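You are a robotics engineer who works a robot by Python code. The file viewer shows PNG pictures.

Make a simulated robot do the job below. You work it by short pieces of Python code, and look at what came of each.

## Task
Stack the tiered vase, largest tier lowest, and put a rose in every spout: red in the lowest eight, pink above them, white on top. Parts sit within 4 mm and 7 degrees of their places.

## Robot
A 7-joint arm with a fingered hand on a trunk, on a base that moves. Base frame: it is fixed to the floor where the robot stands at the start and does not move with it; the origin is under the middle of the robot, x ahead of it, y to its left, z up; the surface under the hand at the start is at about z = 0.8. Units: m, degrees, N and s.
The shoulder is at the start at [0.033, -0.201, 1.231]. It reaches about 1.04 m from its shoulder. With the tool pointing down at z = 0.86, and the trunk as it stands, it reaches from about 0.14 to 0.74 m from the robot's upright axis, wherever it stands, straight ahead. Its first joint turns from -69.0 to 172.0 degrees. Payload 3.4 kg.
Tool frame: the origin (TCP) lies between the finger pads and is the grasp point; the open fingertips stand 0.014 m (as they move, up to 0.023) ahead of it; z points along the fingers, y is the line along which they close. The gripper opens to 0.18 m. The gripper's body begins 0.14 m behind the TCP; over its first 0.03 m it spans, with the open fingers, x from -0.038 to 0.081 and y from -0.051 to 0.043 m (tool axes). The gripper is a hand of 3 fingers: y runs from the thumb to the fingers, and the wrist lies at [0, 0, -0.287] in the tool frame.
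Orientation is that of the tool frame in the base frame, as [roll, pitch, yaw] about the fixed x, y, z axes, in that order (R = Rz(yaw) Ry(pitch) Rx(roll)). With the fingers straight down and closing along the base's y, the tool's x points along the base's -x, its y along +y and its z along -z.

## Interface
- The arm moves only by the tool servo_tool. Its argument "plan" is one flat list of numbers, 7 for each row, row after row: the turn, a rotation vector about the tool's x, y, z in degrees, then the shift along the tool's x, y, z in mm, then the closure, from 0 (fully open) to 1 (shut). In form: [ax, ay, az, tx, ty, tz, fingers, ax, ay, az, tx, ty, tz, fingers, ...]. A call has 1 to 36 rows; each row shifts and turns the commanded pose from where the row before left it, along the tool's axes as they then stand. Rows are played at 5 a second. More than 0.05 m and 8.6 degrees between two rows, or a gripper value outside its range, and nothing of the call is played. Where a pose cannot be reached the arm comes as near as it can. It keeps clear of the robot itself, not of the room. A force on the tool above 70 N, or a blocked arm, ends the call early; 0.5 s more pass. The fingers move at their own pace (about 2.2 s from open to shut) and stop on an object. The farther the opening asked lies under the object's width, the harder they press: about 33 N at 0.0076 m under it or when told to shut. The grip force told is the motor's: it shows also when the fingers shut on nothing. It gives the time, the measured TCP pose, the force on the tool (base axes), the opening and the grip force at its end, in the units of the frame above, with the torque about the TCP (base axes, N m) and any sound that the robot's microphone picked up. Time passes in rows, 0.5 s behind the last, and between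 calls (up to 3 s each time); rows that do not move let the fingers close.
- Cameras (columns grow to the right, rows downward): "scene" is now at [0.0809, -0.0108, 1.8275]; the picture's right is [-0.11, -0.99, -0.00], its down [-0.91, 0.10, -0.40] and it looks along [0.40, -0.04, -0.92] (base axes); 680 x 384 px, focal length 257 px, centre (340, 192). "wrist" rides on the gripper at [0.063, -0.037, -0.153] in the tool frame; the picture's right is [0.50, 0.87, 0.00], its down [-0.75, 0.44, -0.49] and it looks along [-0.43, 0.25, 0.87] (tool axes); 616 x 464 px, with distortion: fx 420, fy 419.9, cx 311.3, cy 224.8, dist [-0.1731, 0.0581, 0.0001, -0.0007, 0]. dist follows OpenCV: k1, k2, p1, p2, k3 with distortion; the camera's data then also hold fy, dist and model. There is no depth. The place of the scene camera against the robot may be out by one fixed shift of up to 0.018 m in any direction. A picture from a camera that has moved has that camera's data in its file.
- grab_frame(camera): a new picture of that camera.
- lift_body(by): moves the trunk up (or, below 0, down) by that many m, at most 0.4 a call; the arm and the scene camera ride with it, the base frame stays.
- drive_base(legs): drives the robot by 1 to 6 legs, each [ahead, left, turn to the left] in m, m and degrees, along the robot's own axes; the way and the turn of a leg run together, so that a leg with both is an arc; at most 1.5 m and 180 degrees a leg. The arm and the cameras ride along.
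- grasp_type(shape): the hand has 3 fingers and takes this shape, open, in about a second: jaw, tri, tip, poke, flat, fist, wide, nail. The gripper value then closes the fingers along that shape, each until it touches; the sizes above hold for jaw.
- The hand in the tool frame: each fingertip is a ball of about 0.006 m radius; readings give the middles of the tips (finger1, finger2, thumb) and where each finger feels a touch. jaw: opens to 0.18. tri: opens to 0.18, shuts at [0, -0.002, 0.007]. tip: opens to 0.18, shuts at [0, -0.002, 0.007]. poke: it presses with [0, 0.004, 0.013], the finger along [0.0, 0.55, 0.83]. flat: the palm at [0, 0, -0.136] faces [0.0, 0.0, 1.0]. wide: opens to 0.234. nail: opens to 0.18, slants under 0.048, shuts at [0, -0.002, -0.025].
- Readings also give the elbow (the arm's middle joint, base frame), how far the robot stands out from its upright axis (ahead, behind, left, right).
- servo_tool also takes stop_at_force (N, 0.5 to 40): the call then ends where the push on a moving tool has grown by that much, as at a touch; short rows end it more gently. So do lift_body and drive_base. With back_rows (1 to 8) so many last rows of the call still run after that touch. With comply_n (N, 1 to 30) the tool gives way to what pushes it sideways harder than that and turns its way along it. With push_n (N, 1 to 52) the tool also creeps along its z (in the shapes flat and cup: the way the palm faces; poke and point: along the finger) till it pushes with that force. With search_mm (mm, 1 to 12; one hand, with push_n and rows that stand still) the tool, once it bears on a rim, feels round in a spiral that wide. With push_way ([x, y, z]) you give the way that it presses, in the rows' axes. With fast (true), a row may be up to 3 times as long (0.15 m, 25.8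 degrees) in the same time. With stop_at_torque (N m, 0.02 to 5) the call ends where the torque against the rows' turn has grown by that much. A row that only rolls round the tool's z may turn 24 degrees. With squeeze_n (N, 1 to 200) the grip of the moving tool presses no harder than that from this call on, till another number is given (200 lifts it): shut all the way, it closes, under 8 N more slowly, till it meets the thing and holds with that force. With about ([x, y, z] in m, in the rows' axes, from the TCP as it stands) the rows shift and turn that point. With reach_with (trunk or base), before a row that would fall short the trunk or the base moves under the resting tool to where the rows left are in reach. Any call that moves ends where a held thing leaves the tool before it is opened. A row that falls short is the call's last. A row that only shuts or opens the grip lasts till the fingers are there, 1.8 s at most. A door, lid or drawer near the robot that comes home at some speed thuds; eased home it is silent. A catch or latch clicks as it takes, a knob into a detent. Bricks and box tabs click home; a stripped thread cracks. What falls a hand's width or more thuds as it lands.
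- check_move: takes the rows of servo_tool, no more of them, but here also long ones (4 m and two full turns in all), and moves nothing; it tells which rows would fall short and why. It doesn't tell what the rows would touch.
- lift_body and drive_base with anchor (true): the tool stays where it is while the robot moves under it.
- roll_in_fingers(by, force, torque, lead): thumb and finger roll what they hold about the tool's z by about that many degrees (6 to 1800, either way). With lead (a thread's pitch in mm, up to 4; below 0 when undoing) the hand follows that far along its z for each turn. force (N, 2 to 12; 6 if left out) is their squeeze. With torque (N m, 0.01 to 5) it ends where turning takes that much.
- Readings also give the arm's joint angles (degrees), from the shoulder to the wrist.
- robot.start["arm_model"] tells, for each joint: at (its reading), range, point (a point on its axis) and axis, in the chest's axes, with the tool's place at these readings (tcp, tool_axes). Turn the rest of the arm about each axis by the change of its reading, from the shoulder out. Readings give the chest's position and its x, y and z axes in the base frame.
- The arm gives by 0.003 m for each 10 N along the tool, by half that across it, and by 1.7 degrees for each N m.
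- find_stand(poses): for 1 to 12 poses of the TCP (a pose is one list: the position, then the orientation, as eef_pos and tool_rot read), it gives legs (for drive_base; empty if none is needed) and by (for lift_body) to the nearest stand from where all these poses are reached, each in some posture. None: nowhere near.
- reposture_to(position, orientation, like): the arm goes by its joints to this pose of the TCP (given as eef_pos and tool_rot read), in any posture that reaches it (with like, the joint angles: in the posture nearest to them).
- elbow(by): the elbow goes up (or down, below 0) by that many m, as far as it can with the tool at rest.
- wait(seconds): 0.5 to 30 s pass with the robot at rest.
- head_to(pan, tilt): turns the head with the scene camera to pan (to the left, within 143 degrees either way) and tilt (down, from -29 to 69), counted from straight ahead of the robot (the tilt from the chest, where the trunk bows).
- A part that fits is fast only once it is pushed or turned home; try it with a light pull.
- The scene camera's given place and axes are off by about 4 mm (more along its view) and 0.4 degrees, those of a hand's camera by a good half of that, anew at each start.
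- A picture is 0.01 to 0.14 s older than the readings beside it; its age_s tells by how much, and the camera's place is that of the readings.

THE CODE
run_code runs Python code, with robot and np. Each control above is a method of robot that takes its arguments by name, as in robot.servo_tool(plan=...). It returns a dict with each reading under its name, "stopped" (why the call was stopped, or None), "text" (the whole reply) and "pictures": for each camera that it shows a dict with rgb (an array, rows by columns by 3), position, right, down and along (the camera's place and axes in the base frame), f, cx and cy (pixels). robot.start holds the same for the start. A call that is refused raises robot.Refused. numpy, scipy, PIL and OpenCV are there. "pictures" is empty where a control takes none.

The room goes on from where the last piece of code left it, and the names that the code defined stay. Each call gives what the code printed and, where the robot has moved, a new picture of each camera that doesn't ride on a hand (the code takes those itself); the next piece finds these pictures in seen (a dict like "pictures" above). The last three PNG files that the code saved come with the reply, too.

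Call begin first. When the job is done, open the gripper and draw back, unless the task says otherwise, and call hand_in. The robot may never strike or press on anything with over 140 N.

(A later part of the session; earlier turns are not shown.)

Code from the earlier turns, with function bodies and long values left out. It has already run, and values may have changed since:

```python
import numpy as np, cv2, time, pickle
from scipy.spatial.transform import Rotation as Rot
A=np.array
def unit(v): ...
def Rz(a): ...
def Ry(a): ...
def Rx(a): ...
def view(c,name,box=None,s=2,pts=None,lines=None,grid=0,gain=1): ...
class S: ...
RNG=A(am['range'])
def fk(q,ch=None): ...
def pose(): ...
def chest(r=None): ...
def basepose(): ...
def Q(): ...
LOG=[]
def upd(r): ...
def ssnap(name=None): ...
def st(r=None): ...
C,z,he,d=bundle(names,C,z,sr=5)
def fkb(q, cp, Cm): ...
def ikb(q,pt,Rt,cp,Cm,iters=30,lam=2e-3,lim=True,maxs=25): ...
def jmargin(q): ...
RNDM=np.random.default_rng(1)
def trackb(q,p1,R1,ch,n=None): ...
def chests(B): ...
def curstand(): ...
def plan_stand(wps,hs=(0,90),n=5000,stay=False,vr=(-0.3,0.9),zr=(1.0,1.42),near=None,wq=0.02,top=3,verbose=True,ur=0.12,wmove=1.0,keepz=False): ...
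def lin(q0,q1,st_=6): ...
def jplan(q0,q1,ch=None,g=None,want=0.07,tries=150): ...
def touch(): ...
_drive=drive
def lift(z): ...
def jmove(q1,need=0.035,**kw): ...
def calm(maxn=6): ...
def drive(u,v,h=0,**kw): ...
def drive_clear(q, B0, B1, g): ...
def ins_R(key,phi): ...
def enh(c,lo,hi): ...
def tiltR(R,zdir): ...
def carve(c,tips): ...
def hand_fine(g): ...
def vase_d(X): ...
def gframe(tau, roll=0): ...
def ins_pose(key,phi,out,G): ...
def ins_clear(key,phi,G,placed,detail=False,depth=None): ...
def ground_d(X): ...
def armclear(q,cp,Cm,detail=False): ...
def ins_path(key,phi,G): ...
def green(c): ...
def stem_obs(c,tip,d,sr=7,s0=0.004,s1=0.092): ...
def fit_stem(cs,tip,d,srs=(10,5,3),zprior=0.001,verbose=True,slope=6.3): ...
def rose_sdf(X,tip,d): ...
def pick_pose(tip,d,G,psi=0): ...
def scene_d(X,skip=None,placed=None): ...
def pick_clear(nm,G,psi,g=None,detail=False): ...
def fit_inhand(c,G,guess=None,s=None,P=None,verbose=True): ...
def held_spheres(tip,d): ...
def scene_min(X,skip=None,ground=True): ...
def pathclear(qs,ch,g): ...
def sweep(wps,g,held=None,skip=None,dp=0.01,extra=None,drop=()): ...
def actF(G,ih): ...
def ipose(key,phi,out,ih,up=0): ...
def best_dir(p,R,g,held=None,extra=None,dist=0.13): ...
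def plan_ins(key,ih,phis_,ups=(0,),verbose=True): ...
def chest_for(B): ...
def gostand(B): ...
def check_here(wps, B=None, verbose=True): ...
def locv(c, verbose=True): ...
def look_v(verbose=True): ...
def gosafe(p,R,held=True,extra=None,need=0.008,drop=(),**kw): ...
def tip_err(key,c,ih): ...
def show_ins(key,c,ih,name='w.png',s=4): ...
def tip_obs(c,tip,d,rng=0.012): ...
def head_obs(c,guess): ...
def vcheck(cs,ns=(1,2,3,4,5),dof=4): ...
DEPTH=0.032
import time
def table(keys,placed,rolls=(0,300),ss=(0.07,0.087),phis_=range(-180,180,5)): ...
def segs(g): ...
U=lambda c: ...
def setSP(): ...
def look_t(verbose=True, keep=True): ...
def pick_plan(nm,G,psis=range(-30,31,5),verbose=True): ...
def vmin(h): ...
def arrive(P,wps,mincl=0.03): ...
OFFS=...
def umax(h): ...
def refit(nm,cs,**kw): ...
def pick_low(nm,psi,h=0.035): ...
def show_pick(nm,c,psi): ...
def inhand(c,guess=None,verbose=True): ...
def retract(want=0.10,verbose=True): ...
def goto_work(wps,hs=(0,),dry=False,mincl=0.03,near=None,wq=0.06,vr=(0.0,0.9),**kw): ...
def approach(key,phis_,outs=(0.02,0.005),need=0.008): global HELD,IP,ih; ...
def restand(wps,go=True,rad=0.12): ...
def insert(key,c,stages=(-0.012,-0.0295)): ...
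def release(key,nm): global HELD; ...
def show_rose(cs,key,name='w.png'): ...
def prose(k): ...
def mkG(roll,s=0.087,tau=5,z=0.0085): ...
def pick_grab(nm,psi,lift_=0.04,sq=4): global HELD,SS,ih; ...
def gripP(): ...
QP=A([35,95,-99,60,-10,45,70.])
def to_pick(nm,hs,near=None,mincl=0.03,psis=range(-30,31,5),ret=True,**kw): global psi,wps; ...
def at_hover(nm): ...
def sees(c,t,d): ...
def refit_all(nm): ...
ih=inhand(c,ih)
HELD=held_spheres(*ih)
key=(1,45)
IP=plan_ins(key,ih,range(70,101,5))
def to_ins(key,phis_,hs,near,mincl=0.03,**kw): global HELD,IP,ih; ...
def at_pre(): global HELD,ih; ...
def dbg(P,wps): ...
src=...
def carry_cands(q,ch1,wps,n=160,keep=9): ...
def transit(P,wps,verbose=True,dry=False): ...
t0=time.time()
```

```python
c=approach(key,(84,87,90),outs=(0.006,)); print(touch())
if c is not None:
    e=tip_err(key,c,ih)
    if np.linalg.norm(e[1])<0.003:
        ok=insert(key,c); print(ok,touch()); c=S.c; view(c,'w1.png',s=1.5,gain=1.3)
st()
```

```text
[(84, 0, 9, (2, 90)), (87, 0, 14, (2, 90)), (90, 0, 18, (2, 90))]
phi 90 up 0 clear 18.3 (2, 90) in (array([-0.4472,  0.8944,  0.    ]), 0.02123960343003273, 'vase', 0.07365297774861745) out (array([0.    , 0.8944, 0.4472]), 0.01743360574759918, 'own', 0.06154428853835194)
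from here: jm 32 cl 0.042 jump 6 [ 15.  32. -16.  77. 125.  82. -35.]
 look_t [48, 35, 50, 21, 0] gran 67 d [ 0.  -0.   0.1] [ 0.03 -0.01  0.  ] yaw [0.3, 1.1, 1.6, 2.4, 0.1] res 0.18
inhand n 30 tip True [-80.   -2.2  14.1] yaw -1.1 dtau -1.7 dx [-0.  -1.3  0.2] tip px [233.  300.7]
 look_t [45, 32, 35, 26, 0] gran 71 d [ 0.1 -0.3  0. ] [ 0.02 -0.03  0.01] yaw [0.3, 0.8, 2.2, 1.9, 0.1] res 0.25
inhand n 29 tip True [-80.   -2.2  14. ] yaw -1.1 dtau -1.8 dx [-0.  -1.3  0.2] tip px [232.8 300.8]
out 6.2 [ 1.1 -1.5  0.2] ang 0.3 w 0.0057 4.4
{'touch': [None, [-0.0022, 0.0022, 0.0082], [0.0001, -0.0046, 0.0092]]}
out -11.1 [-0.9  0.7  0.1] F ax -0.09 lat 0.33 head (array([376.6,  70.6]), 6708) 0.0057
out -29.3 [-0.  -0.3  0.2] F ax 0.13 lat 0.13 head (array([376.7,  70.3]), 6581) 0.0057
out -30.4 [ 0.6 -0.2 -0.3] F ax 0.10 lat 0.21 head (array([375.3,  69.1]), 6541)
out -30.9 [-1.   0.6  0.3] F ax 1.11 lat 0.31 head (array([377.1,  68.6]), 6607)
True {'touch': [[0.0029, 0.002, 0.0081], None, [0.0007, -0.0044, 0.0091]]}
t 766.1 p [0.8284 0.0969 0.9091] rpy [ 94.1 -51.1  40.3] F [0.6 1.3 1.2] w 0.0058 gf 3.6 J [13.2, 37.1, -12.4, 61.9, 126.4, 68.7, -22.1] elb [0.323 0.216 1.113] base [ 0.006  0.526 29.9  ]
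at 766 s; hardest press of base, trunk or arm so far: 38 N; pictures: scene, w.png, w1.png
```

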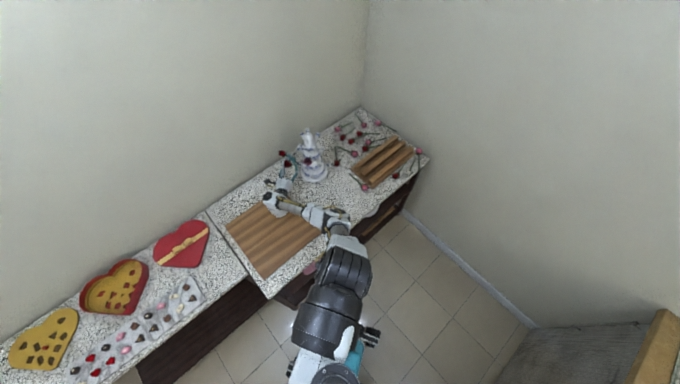

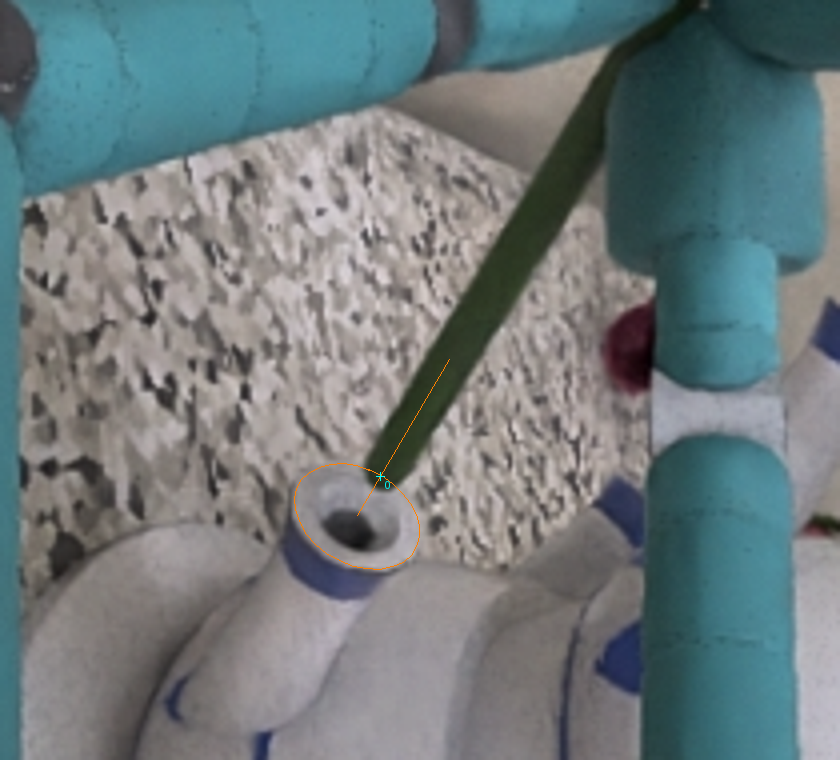

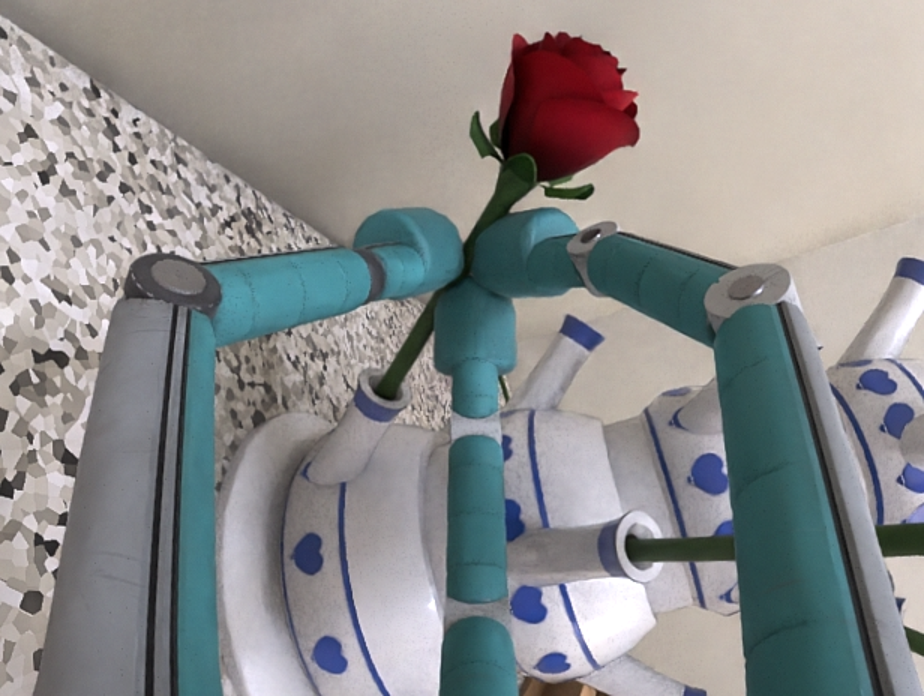

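```python
c=release(key,'R2'); st(); show_rose(S.c,key,'w1.png')
if c is not None:
    print(pathclear(Q()[None],chest(),S.g))
    nm='R1'; G=mkG(0,0.087,z=0.0076); psi,wps=pick_plan(nm,G)
    for hs in ((30,),(60,)): plan_stand(wps,hs=hs,keepz=True,near=QP,top=2,wq=0.06,vr=(-0.1,0.9))
    w=[ins_pose((2,0),-65,0.05,G),ins_pose((2,0),-65,-DEPTH,G)]
    for hs in ((30,),(60,)): plan_stand(w,hs=hs,keepz=True,near=QP,top=2,wq=0.06,vr=(-0.1,0.9))
```

```text
back (0.01741954841838488, (2, 90)) sy -0.8
leave (array([0.    , 0.8944, 0.4472]), 0.016622684082480254, (2, 90), 0.06161028411936203)
 look_t [63, 28, 65, 47, 4] gran 126 d [ 0.  -0.1  0.3] [ 0.02 -0.03  0.  ] yaw [-0.0, 1.2, 1.9, 2.2, 0.1] res 0.25
t 772.3 p [0.8092 0.2248 0.9643] rpy [ 94.1 -51.   40.2] F [-0.3 -0.8  0.2] w 0.0269 gf 0.0 J [13.8, 32.5, -15.3, 78.9, 126.4, 82.9, -35.2] elb [0.315 0.24  1.096] base [ 0.006  0.526 29.9  ] 
[0.05]
R1 psi 0 clear 19.3 vase table 11.5 hover sweep (0.023863705337047576, 'vase')
B [ 0.025  0.29  30.     1.409] q0 [ 68.  81. -96.  50. -72.  66. 126.] q1 [ 53.  69. -98.  34. -56.  55. 116.] jm 32 cl 0.019 jump 5 sc -24.8
B [ 0.025  0.278 30.     1.409] q0 [ 71.  81. -99.  52. -72.  65. 128.] q1 [  55.   69. -101.   37.  -56.   54.  118.] jm 35 cl 0.019 jump 5 sc -24.9
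B [-0.039  0.21  60.     1.409] q0 [  16.  103. -100.   59.   -5.   44.  102.] q1 [  14.   86. -107.   45.    8.   43.   96.] jm 40 cl 0.019 jump 5 sc -18.7
B [-0.034  0.208 60.     1.409] q0 [  16.  103. -100.   61.   -5.   44.  102.] q1 [  15.   87. -108.   47.    8.   41.   96.] jm 39 cl 0.019 jump 5 sc -18.8
B [ 0.025 -0.087 30.     1.409] q0 [ 54.  36. -23.  38. 109. -62.  47.] q1 [ 40.  39. -22.  53. 113. -54.  47.] jm 36 cl 0.051 jump 6 sc 22.9
B [ 0.025 -0.098 30.     1.409] q0 [ 53.  34. -18.  39. 104. -62.  48.] q1 [ 39.  36. -17.  53. 106. -56.  49.] jm 37 cl 0.051 jump 6 sc 22.9
B [ 0.025 -0.088 60.     1.409] q0 [  3.  45.  45.  67.  94. -70.  58.] q1 [ -3.  37.  47.  73.  94. -67.  55.] jm 45 cl 0.051 jump 3 sc 19.1
B [ 0.025 -0.094 60.     1.409] q0 [ -9.  56.  32.  65. 118. -55.  54.] q1 [-15.  49.  34.  72. 118. -52.  50.] jm 46 cl 0.051 jump 3 sc 19.0
at 772 s; hardest press of base, trunk or arm so far: 38 N; pictures: scene, w1.png
```

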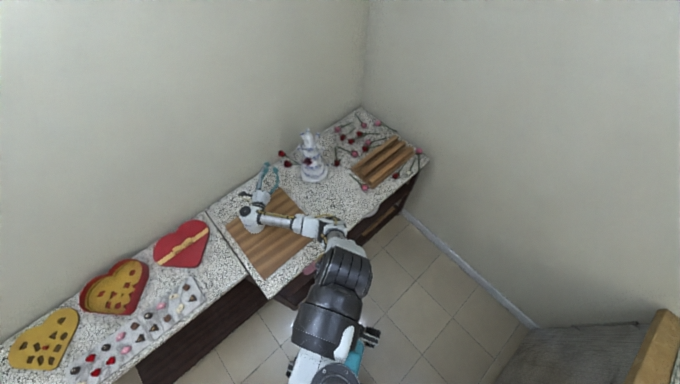

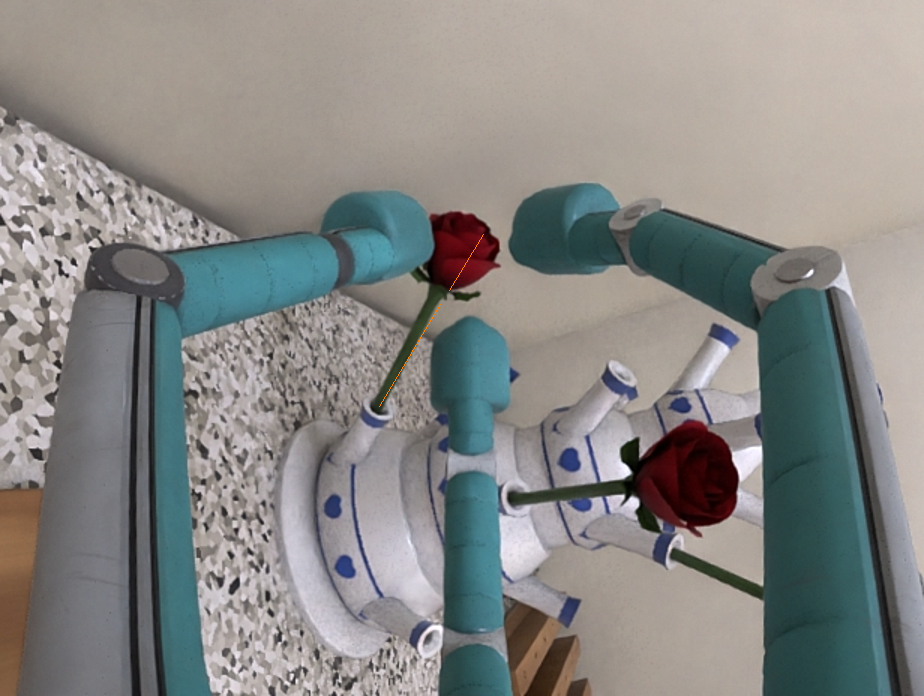

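```python
c=to_pick(nm,(60,),mincl=0.02,psis=(-8,),vr=(-0.1,0.6))
```

```text
R1 psi -8 clear 23.7 vase table 9.6 hover sweep (0.03750819572806358, 'vase')
retract [-0.1  0.1  0. ] [0.059 0.077 0.077]
B [-0.09   0.117 60.     1.409] q [  35.  101. -103.   59.  -16.   43.  111.] [  31.   84. -115.   44.    6.   40.   99.] jm 32 cl 0.040
transit via [-0.18  0.35 60.  ] [-0.2   0.02  0.06 -0.  ] [  32.  128. -105.  108.  -29.   20.  119.] clearance 0.073 turn first drive 0.076
from here: jm 18 cl 0.040 jump 8 [  25.   84. -104.   43.   -5.   41.  106.]
STOP stopped in leg 1: the robot was blocked (no touch is felt); the commanded pose is now the measured one
t 798.7 p [ 0.5007 -0.0433  0.99  ] rpy [169.4  -2.2 139.2] F [0.  0.1 0.5] w 0.0269 gf 0.2 J [32.6, 128.4, -105.7, 107.5, -27.3, 20.1, 117.1] elb [ 0.28  -0.151  1.576] base [-0.123  0.198 60.3  ]
at 799 s; hardest press of base, trunk or arm so far: 84 N; pictures: scene
```

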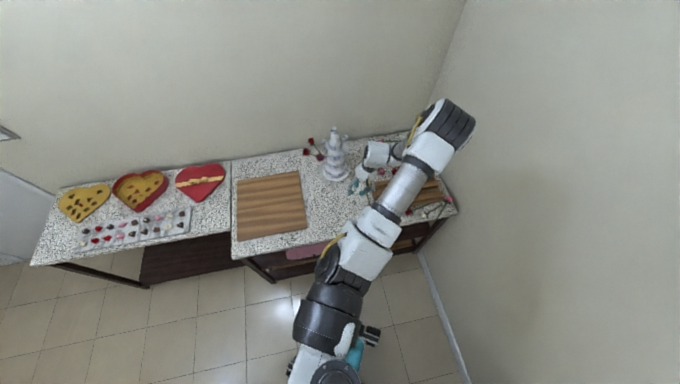

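```python
print(LOG[-6:][0].keys())
for r in LOG[-8:]: print(r['clock'],r['stopped'],r['robot x, y, heading'],r['stands out'],r.get('hardest press of base, trunk or arm so far'),{k:v for k,v in r.items() if 'sound' in k or 'heard' in k or 'bump' in k})
ims=[]
for pan in (-143,143,90):
    r=upd(robot.head_to(pan=pan,tilt=60)); c_=ssnap(); C['back%d'%pan]=c_; ims.append(c_['rgb'])
from PIL import Image
for i,im in enumerate(ims): Image.fromarray(im).resize((1360,768),Image.BICUBIC).save('b%d.png'%i)
```

```text
dict_keys(['stopped', 'clock', 'eef_pos', 'tool_rot', 'contact_force', 'moment', 'gripper_width', 'gripper_force', 'shape', 'fingertips', 'joint angles', 'elbow', 'the head leant on something, up to 89 N', 'trunk travel left (down, up)', 'robot x, y, heading', 'stands out', 'chest position', 'chest axes', 'head pan, tilt', 'hardest press of base, trunk or arm so far', 'stops so far', 'stopped in leg 1'])
791.1 None [-0.218, 0.3257, 67.4] [0.286, 0.284, 0.271, 0.731] 38 N {}
791.8 None [-0.218, 0.3258, 67.4] [0.286, 0.284, 0.271, 0.73] 38 N {}
794.4 stopped in leg 1: the robot was blocked (no touch is felt); the commanded pose is now the measured one [-0.1487, 0.1837, 66.8] [0.291, 0.291, 0.264, 0.723] 84 N {}
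795.9 None [-0.143, 0.1866, 66.7] [0.287, 0.288, 0.263, 0.732] 84 N {}
796.6 None [-0.1433, 0.1832, 67.3] [0.286, 0.288, 0.263, 0.736] 84 N {}
797.3 None [-0.1437, 0.1834, 67.3] [0.287, 0.288, 0.263, 0.734] 84 N {}
798.0 None [-0.1462, 0.182, 67.3] [0.287, 0.288, 0.263, 0.733] 84 N {}
798.7 None [-0.1461, 0.182, 67.3] [0.287, 0.288, 0.263, 0.733] 84 N {}
at 806 s; hardest press of base, trunk or arm so far: 84 N; pictures: scene, b0.png, b1.png, b2.png
```

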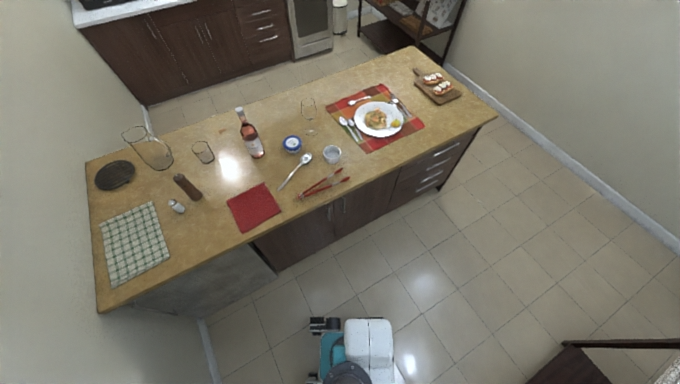

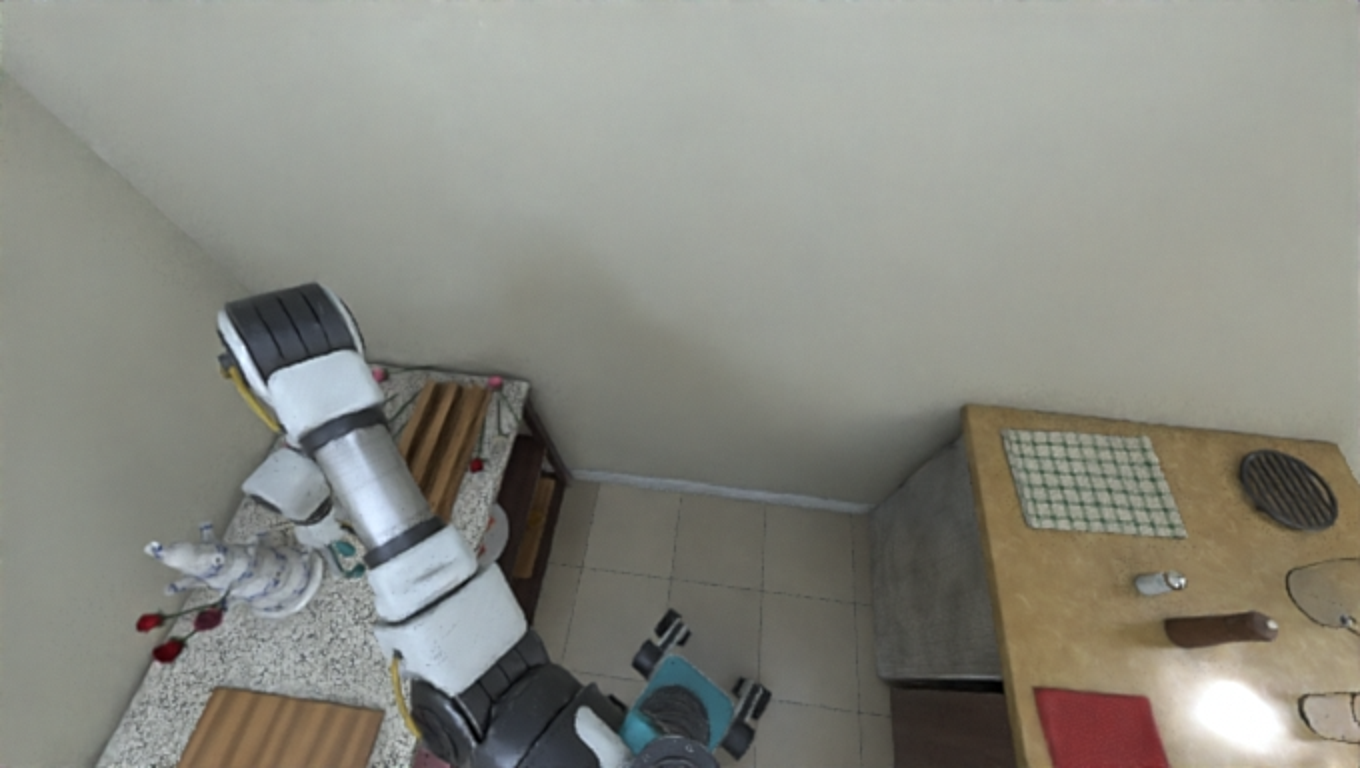

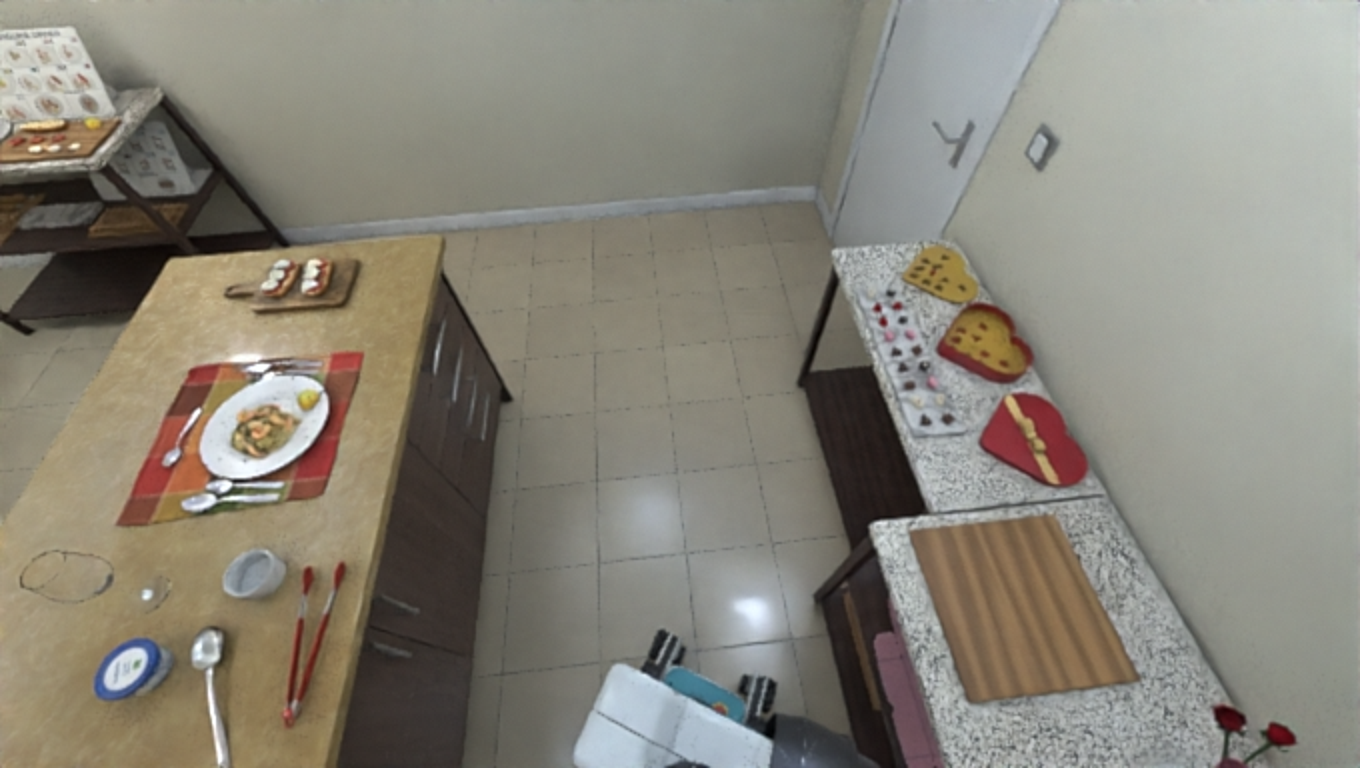

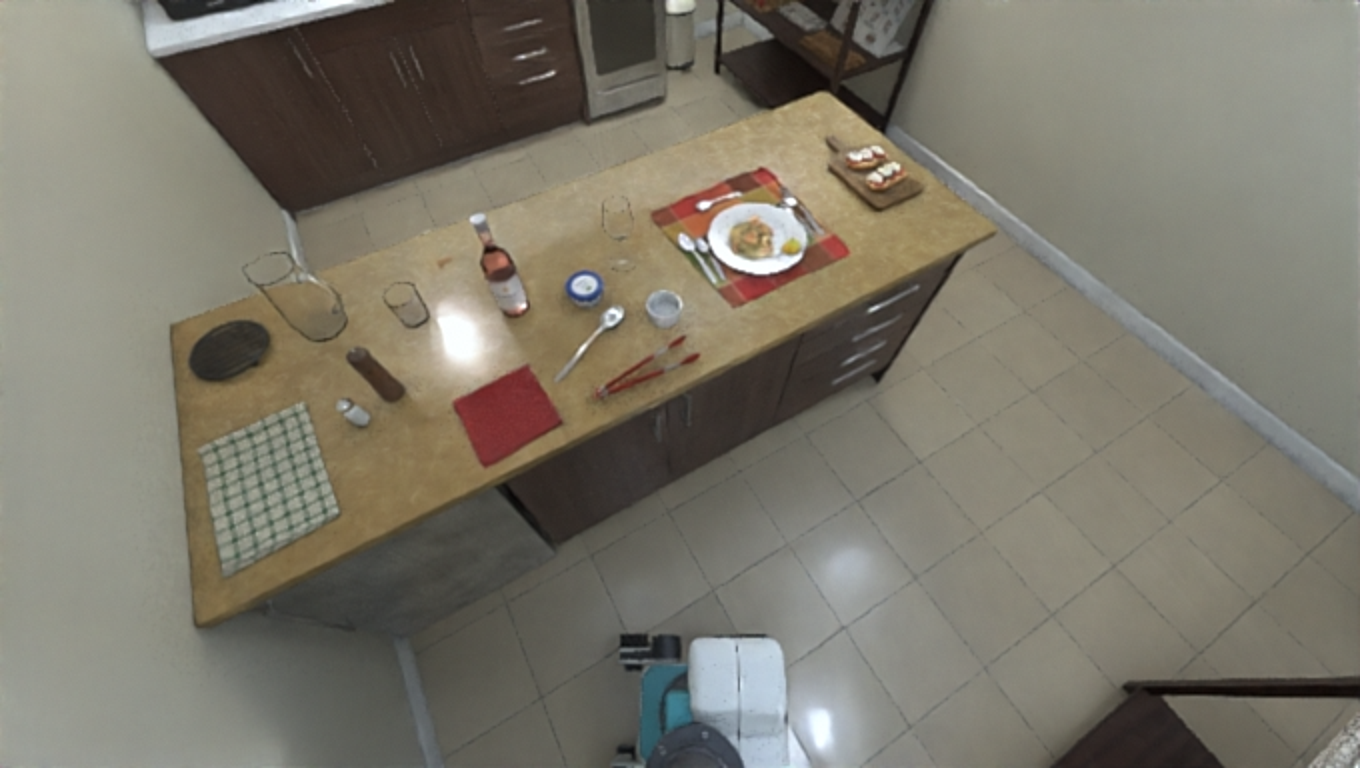

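```python
for r in LOG:
    ks=[k for k in r if 'leant' in k or 'head le' in k]
    if ks: print(r['clock'],ks,[r[k] for k in ks],r['robot x, y, heading'],r['head pan, tilt'],r['chest position'])
print(LOG[-9]); print(S.r['text'])
c_=C['back90']; print(c_['position'],c_['along'])
```

```text
794.4 ['the head leant on something, up to 89 N'] [''] [-0.1487, 0.1837, 66.8] [-71.8, 59.8] [-0.1517, 0.1864, 1.4001]
795.9 ['the head leant on something, up to 34 N'] [''] [-0.143, 0.1866, 66.7] [-71.8, 59.9] [-0.1363, 0.1777, 1.4008]
804.2 ['the head leant on something, up to 86 N'] [''] [-0.1441, 0.1823, 66.9] [23.8, 56.6] [-0.117, 0.1729, 1.3902]
{'stopped': 'stopped in leg 1: the robot was blocked (no touch is felt); the commanded pose is now the measured one', 'clock': 794.4, 'eef_pos': [0.4924, 0.0236, 0.9955], 'tool_rot': [169.5, -1.8, 146.1], 'contact_force': [0.0, -0.1, -0.4], 'moment': [0.03, 0.02, -0.03], 'gripper_width': 0.0269, 'gripper_force': 0.0, 'shape': 'jaw', 'fingertips': [[0.0172, 0.0088, 0.0071], [-0.0171, 0.0091, 0.0071], [0.0001, -0.0187, 0.0077]], 'joint angles': [32.9, 128.0, -105.9, 106.8, -27.2, 20.6, 116.9], 'elbow': [0.2933, -0.1171, 1.5746], 'the head leant on something, up to 89 N': '', 'trunk travel left (down, up)': [-0.507, 0.036], 'robot x, y, heading': [-0.1487, 0.1837, 66.8], 'stands out': [0.291, 0.291, 0.264, 0.723], 'chest position': [-0.1517, 0.1864, 1.4001], 'chest axes': [[0.3892, 0.9212, -0.0008], [-0.9211, 0.3892, -0.0044], [-0.0038, 0.0025, 1.0]], 'head pan, tilt': [-71.8, 59.8], 'hardest press of base, trunk or arm so far': '84 N', 'stops so far': 2, 'stopped in leg 1': 'the robot was blocked (no touch is felt); the commanded pose is now the measured one'}
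clock: 806.0
eef_pos: [0.5122, 0.015, 0.9732]
tool_rot: [169.4, -2.4, 146.1]
contact_force: [-0.2, -0.2, -0.7]
moment: [-0.01, 0.0, 0.0]
gripper_width: 0.0269
gripper_force: 0.0
shape: jaw
fingertips: [[0.0172, 0.0088, 0.0071], [-0.0171, 0.0091, 0.0071], [0.0001, -0.0187, 0.0077]]
joint angles: [32.6, 128.3, -105.9, 107.8, -27.8, 19.5, 117.5]
elbow: [0.3008, -0.1165, 1.5662]
trunk travel left (down, up): [-0.497, 0.046]
robot x, y, heading: [-0.1414, 0.1828, 67.1]
stands out: [0.285, 0.286, 0.262, 0.741]
chest position: [-0.1217, 0.1727, 1.3894]
chest axes: [[0.389, 0.9212, -0.001], [-0.9211, 0.389, 0.015], [0.0143, -0.0049, 0.9999]]
head pan, tilt: [90.1, 60.0]
hardest press of base, trunk or arm so far: 84 N
stops so far: 3
[-0.1725  0.1946  1.9944] [-0.4456  0.2556 -0.858 ]
at 806 s; hardest press of base, trunk or arm so far: 84 N; pictures: none, as the robot has not moved
```

```python
_upd0=upd
def upd(r):
    _upd0(r)
    for k in r:
        if 'leant' in k or 'bump' in k or 'struck' in k: print('!!!',k,r[k])
    return r
print(drive_clear(Q(),basepose(),[-0.18,0.36,basepose()[2]],S.g))
r=drive(-0.18,0.36,basepose()[2]); st(); print(chest()[0],S.r['stands out'])
```

```text
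0.09677901073560001
t 814.0 p [0.4471 0.1152 0.9767] rpy [169.4  -2.  139.3] F [ 0.6 -0.4 -0.3] w 0.0269 gf 0.1 J [32.5, 128.2, -105.7, 107.8, -27.7, 19.4, 117.5] elb [0.228 0.01  1.565] base [-0.174  0.354 60.   ] 
[-0.1652  0.3509  1.3915] [0.285, 0.288, 0.27, 0.734]
at 814 s; hardest press of base, trunk or arm so far: 84 N; pictures: scene
```

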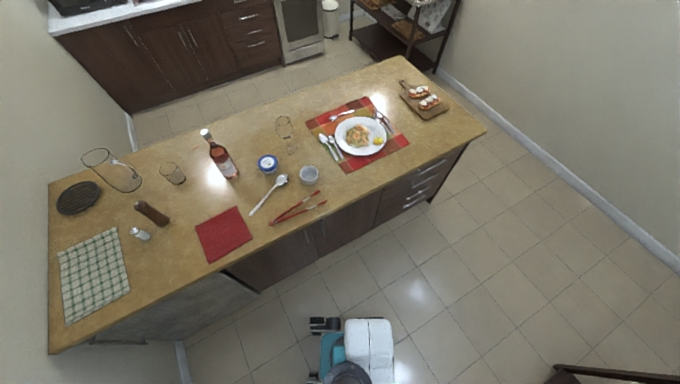

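```python
ch=chest(); pf,Rf,_,_=fk(Q(),ch)
for o,Rr in (([0,0,0.2],np.eye(3)),([0.0,0.1,0.2],np.eye(3)),([0.03,0,0.22],Ry(-30)),([0.03,0,0.25],Ry(-50))):
    qs,e=trackb(Q(),pf+A(o),Rr@Rf,ch); print(o,qs[-1].round(0),round(e,4),jmargin(qs).min().round(0),pathclear(qs,ch,S.g).min().round(3),pathclear(qs[-1:],(ch[0]-[0,0,0.2],ch[1]),S.g).round(3))
```

```text
[0, 0, 0.2] [ 27. 151. -90. 111. -24.  42. 119.] 0.0 -4.0 0.094 [0.094]
[0.0, 0.1, 0.2] [ 18. 151. -78. 118. -22.  36. 130.] 0.0 -4.0 0.094 [0.094]
[0.03, 0, 0.22] [ 40. 160. -99. 127. -34.   8. 115.] 0.0 -13.0 0.083 [0.083]
[0.03, 0, 0.25] [  51.  165. -107.  135.  -46.  -13.  111.] 0.0 -18.0 0.078 [0.078]
at 814 s; hardest press of base, trunk or arm so far: 84 N; pictures: none, as the robot has not moved
```

```python
upd(robot.elbow(by=-0.14)); st()
p,R=pose(); r=gosafe(p+A([0,0,0.2]),R,need=0.03); st()
if r is not None:
    ch=chest(); print(pathclear(Q()[None],(ch[0]-[0,0,0.2],ch[1]),S.g))
    if pathclear(Q()[None],(ch[0]-[0,0,0.2],ch[1]),S.g)[0]>0.05:
        lift(ch[0][2]-0.2); calm(); st(); print(chest())
```

```text
t 816.1 p [0.4483 0.1143 0.9766] rpy [169.3  -2.  139.3] F [ 0.1 -0.  -0.3] w 0.0269 gf 0.1 J [79.5, 135.3, -109.8, 101.3, -79.9, 53.1, 151.0] elb [ 0.136 -0.09   1.421] base [-0.174  0.354 60.   ] 
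NOT MOVED: {'back': 0.461, 'right': 0.372, 'table': 0.374, 'lying': 0.396, 'o0': 0.276, 'o1': 0.26, 'o2': 0.264, 'self': 0.113} hand 0.448 e 0.0 jm 3.8 [ 69. 143. -81. 104. -68.  74. 151.]
t 816.1 p [0.4483 0.1143 0.9766] rpy [169.3  -2.  139.3] F [ 0.1 -0.  -0.3] w 0.0269 gf 0.1 J [79.5, 135.3, -109.8, 101.3, -79.9, 53.1, 151.0] elb [ 0.136 -0.09   1.421] base [-0.174  0.354 60.   ]
at 816 s; hardest press of base, trunk or arm so far: 84 N; pictures: scene
```

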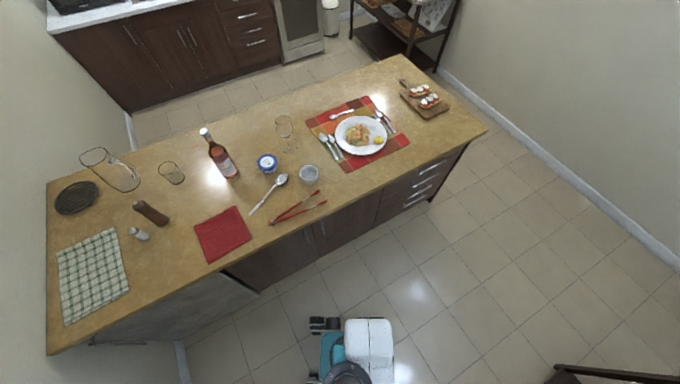

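```python
ch=chest(); q0=Q(); qs=np.clip(q0+RNDM.normal(0,30,(4000,7)),RNG[:,0]+30,RNG[:,1]-30); ps,Rs,_,_=fkb(qs,*ch)
ok=(ps[:,2]>1.22)&(ps[:,2]<1.5); qs=qs[ok]; ps=ps[ok]; pc=pathclear(qs,(ch[0]-[0,0,0.2],ch[1]),S.g); sc=np.abs(qs-q0).sum(1)+1000*(pc<0.1)
for i in np.argsort(sc)[:5]: print(qs[i].round(0),ps[i].round(2),pc[i].round(3),pathclear(lin(q0,qs[i]),ch,S.g).min().round(3))
qn=qs[np.argmin(sc)]
```

```text
[ 80. 117. -79. 112. -75.  45. 142.] [0.5  0.46 1.23] 0.137 0.107
[103. 117. -91. 114. -79.  57. 142.] [0.48 0.47 1.23] 0.137 0.117
[ 81. 117. -74. 114. -77.  46. 142.] [0.5  0.48 1.28] 0.137 0.104
[ 76. 117. -69. 104. -70.  57. 142.] [0.54 0.42 1.27] 0.137 0.096
[ 75. 117. -67. 111. -75.  53. 142.] [0.52 0.45 1.28] 0.137 0.1
at 816 s; hardest press of base, trunk or arm so far: 84 N; pictures: none, as the robot has not moved
```

```python
ok=jmove(A([76,112,-70,108,-72,52,138.]),need=0.06,want=0.09); calm(); st()
ch=chest(); pc=pathclear(Q()[None],(ch[0]-[0,0,0.25],ch[1]),S.g)[0]; print(pc)
if ok and pc>0.06:
    lift(ch[0][2]-0.25); calm(); st(); print(chest())
    r=upd(robot.head_to(pan=-130,tilt=60)); r=upd(robot.head_to(pan=-130,tilt=-29)); print(r['head pan, tilt'])
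    c_=ssnap(); C['up1']=c_; print(c_['position'],c_['along']); Image.fromarray(c_['rgb']).resize((1360,768),Image.BICUBIC).save('b0.png')
```

```text
t 819.4 p [0.5078 0.4889 1.264 ] rpy [138.5  17.9 179.2] F [-0.9 -0.1  0.5] w 0.0269 gf 0.0 J [74.0, 113.5, -69.4, 109.4, -71.1, 50.1, 137.6] elb [ 0.268 -0.01   1.435] base [-0.174  0.354 60.   ] 
0.13874775293422517
t 824.5 p [0.508  0.4898 1.0139] rpy [138.8  17.7 179.2] F [0.6 0.  0.1] w 0.0269 gf 0.1 J [49.3, 131.8, -62.4, 116.9, -34.8, 28.7, 109.0] elb [0.22  0.028 1.32 ] base [-0.174  0.354 60.   ] 
(array([-0.1488,  0.3895,  1.1363]), array([[ 0.4932, -0.8669,  0.0722],
       [ 0.8595,  0.4984,  0.1134],
       [-0.1343,  0.0061,  0.9909]]))
[-130.0, -28.7]
[-0.0912  0.3502  1.8937] [ 0.3046 -0.8243  0.4772]
at 830 s; hardest press of base, trunk or arm so far: 84 N; pictures: scene, b0.png
```

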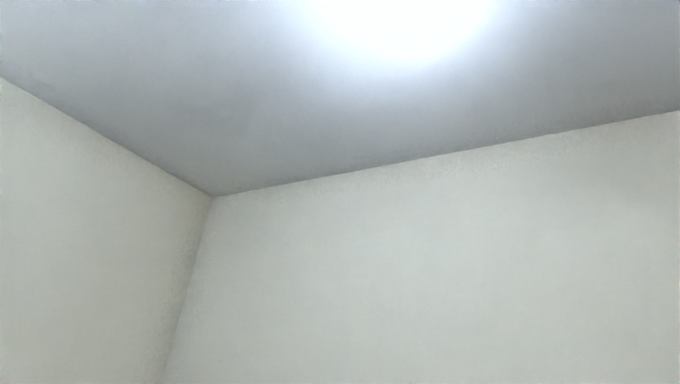

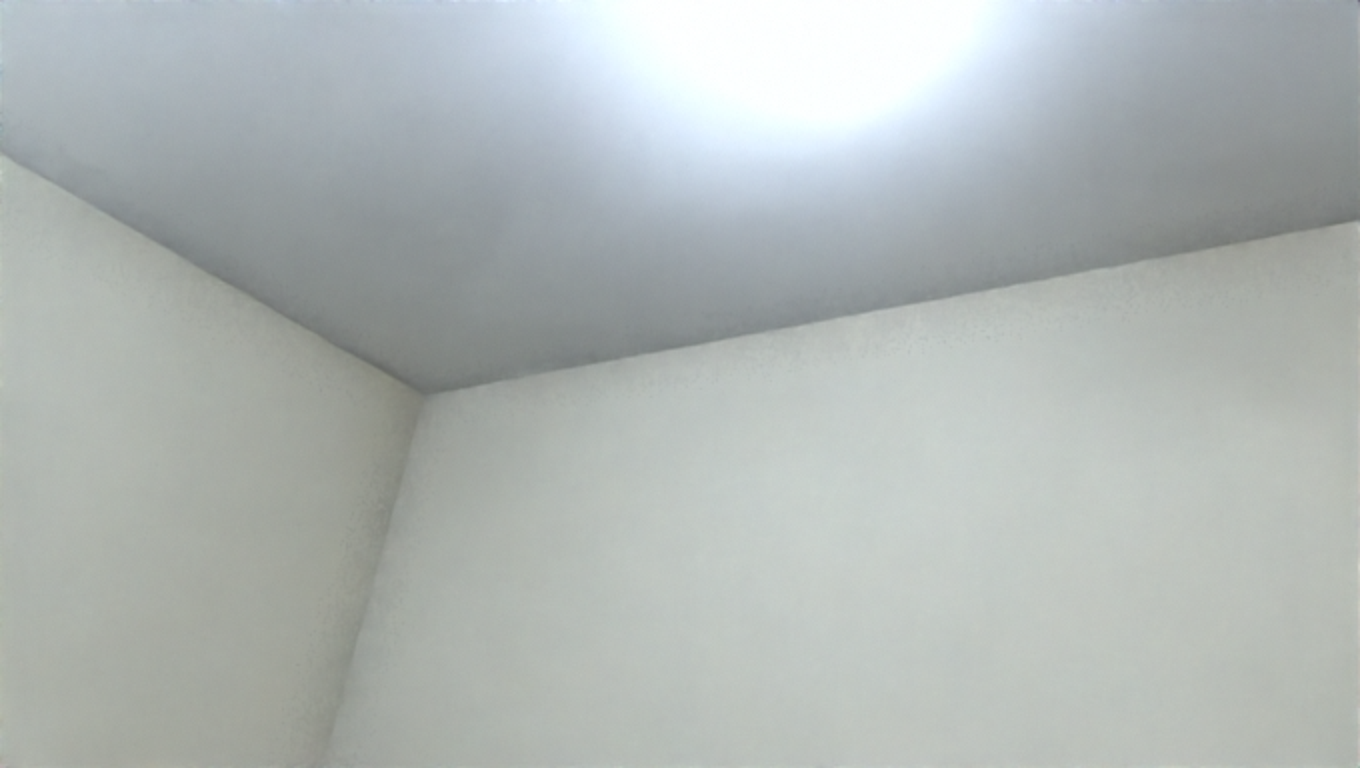

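```python
print(drive_clear(Q(),basepose(),[-0.18,0.85,60],S.g))
r=drive(-0.18,0.85,basepose()[2]); st()
r=upd(robot.head_to(pan=-143,tilt=-29)); c_=ssnap(); C['up2']=c_; print(c_['position'],c_['along']); Image.fromarray(c_['rgb']).resize((1360,768),Image.BICUBIC).save('b0.png')
```

```text
0.12243254622447516
t 835.8 p [0.4935 0.9967 1.015 ] rpy [138.9  17.7 179.5] F [-0.6 -0.7  1.1] w 0.0269 gf 0.0 J [49.3, 131.8, -62.4, 116.9, -34.8, 28.7, 109.0] elb [0.207 0.534 1.317] base [-0.188  0.856 60.6  ] 
[-0.1232  0.8481  1.8938] [ 0.117  -0.8703  0.4783]
at 837 s; hardest press of base, trunk or arm so far: 84 N; pictures: scene, b0.png
```

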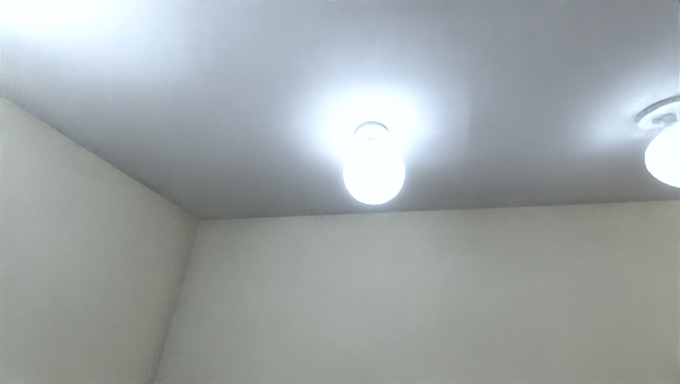

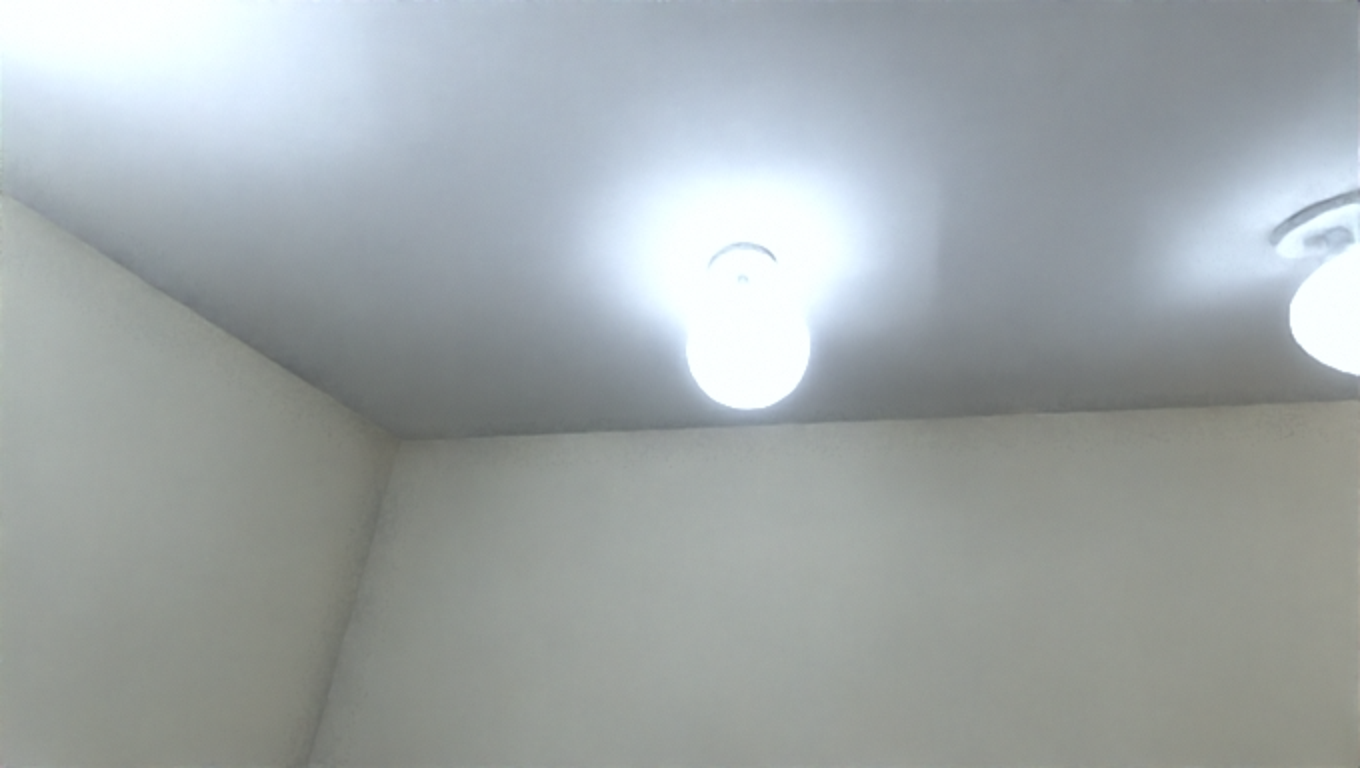

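```python
ims=[]
for pan in (-70,10,80,143):
    r=upd(robot.head_to(pan=pan,tilt=-29)); c_=ssnap(); C['upA%d'%pan]=c_; ims.append(c_['rgb'])
Image.fromarray(np.vstack([np.hstack(ims[:2]),np.hstack(ims[2:])])).save('b0.png')
r=drive(-0.18,0.6,basepose()[2]); ims=[]
for pan in (-143,-70,10,80):
    r=upd(robot.head_to(pan=pan,tilt=-29)); c_=ssnap(); C['upB%d'%pan]=c_; ims.append(c_['rgb'])
Image.fromarray(np.vstack([np.hstack(ims[:2]),np.hstack(ims[2:])])).save('b1.png')
r=upd(robot.head_to(pan=-70,tilt=60))
```

```text
at 863 s; hardest press of base, trunk or arm so far: 84 N; pictures: scene, b0.png, b1.png
```

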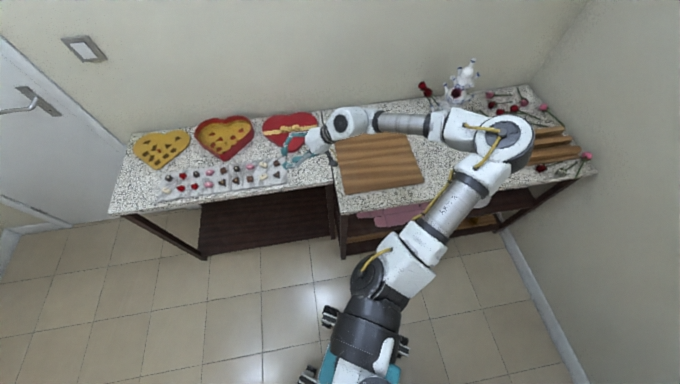

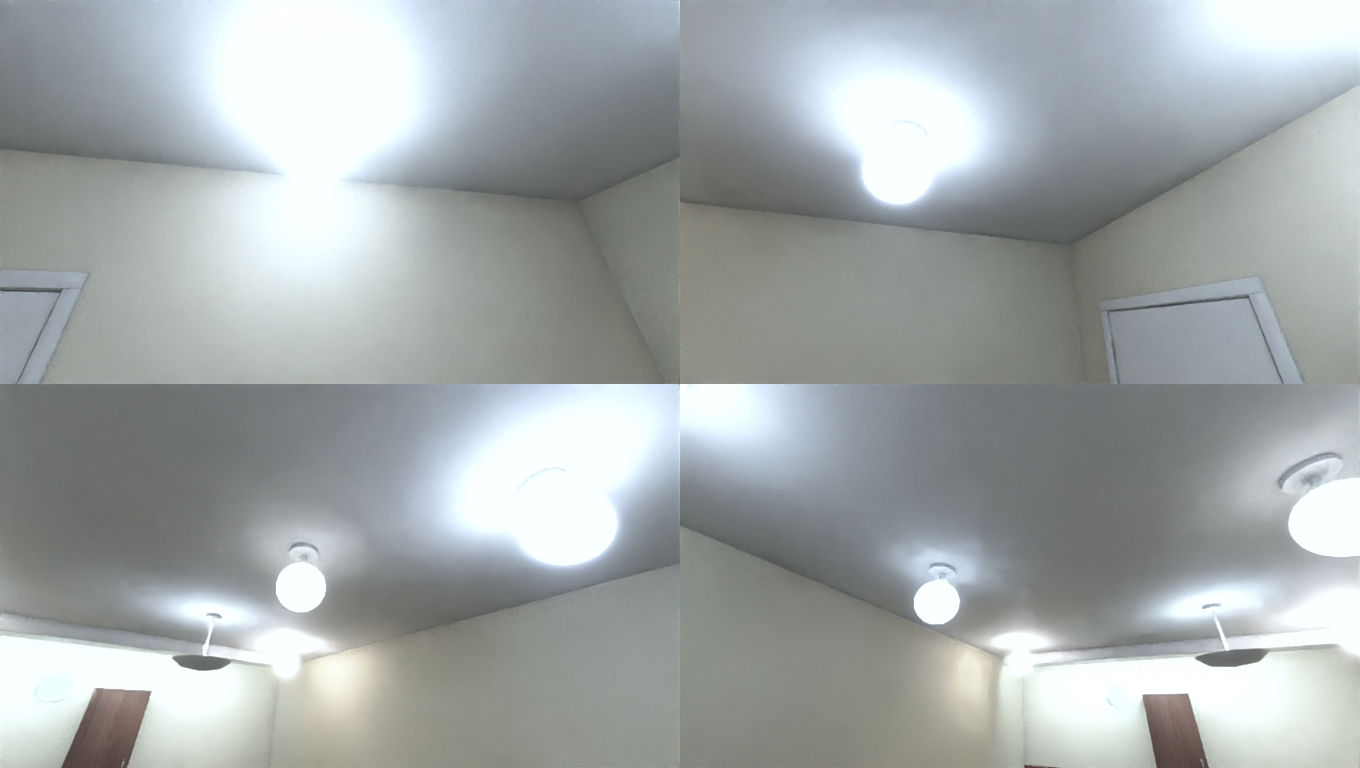

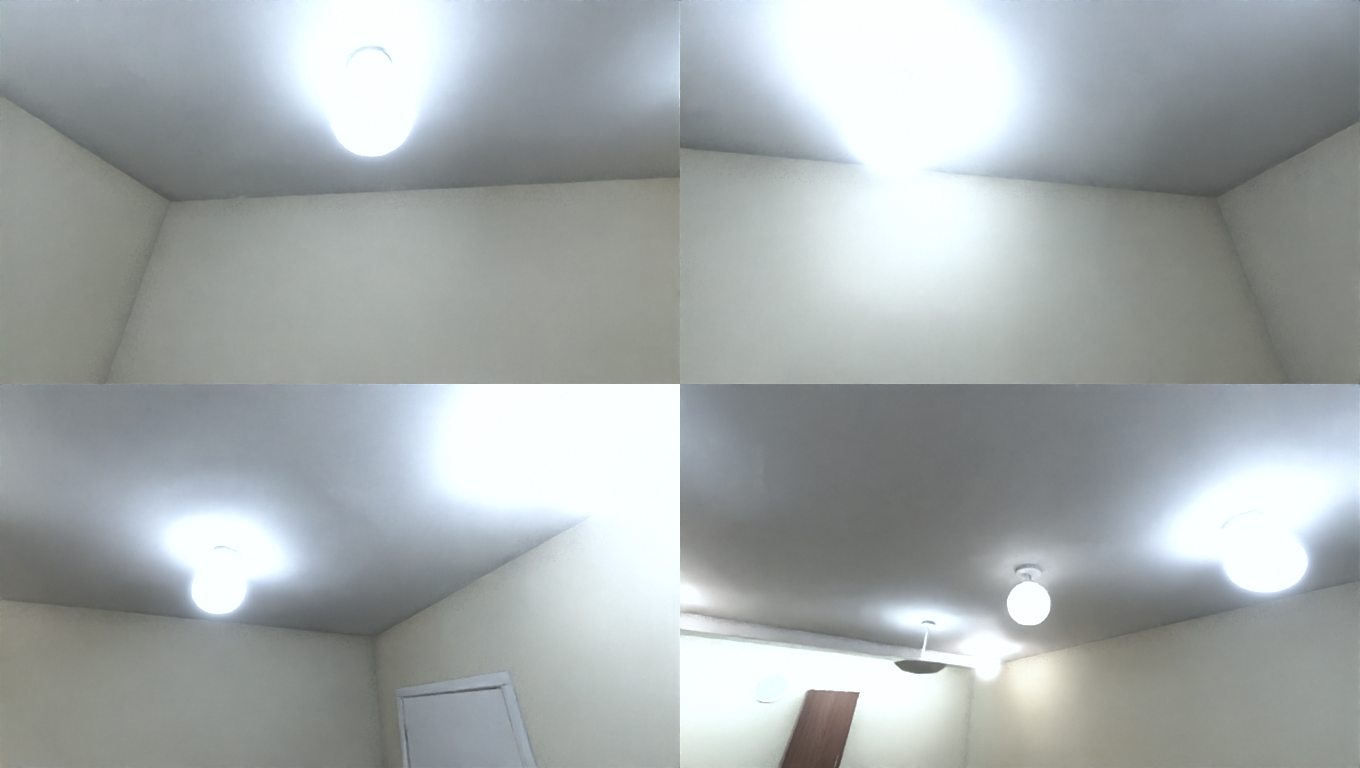

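```python
def sray(c,x,y): return unit(c['along']+c['right']*(x-c['cx'])/c['f']+c['down']*(y-c['cy'])/c['f'])
def tri2(obs):
    Am=np.zeros((3,3)); b=np.zeros(3)
    for c,x,y in obs: d=sray(c,x,y); Pm=np.eye(3)-np.outer(d,d); Am+=Pm; b+=Pm@c['position']
    return np.linalg.solve(Am,b)
g1=tri2([(C['up2'],374,174),(C['upB-143'],373,114)]); D=np.linalg.norm(g1-C['up2']['position']); print(g1,D*30.5/257)
g2=tri2([(C['upA-70'],318,138),(C['upB-70'],222,132)]); print(g2)
g3=tri2([(C['upA10'],217,171),(C['upB10'],219,203)]); print(g3)
print(chest(),C['up2']['position'],C['back90']['position'])
```

```text
[-0.1386  0.1461  2.3379] 0.09859718491482426
[0.531  0.8823 2.374 ]
[-0.2442  1.8063  2.3604]
(array([-0.158 ,  0.6315,  1.1366]), array([[ 0.4922, -0.8675,  0.0721],
       [ 0.86  ,  0.4974,  0.1135],
       [-0.1343,  0.0061,  0.9909]])) [-0.1232  0.8481  1.8938] [-0.1725  0.1946  1.9944]
at 863 s; hardest press of base, trunk or arm so far: 84 N; pictures: none, as the robot has not moved
```

```python
lift(1.305); calm(); st(); print(chest(), chests(curstand()[None]))
src=r'''
LAMP=A([-0.139,0.146,2.338])
def drive(u,v,h=0,**kw):
    assert chest()[0][2]<1.345,'trunk too high for the ceiling lamp'
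    r=_drive(u,v,h,**kw); upd(robot.wait(seconds=1.5)); calm(); return r
'''
exec(src); open('lib2.py','a').write(src)
```

```text
t 866.7 p [0.4971 0.7355 1.1834] rpy [139.   17.7 179.5] F [0.3 0.8 0.3] w 0.0269 gf 0.0 J [26.0, 134.5, -56.3, 117.9, -11.1, 20.6, 90.6] elb [0.209 0.294 1.541] base [-0.186  0.601 60.3  ] 
(array([-0.1759,  0.6001,  1.3028]), array([[ 0.4973, -0.8675,  0.0115],
       [ 0.8675,  0.4974,  0.008 ],
       [-0.0127,  0.006 ,  0.9999]])) (array([[-0.176 ,  0.6138,  1.3028]]), array([[[ 0.4949, -0.8686,  0.0242],
        [ 0.8676,  0.4955,  0.0424],
        [-0.0488,  0.    ,  0.9988]]]))
at 867 s; hardest press of base, trunk or arm so far: 84 N; pictures: scene
```

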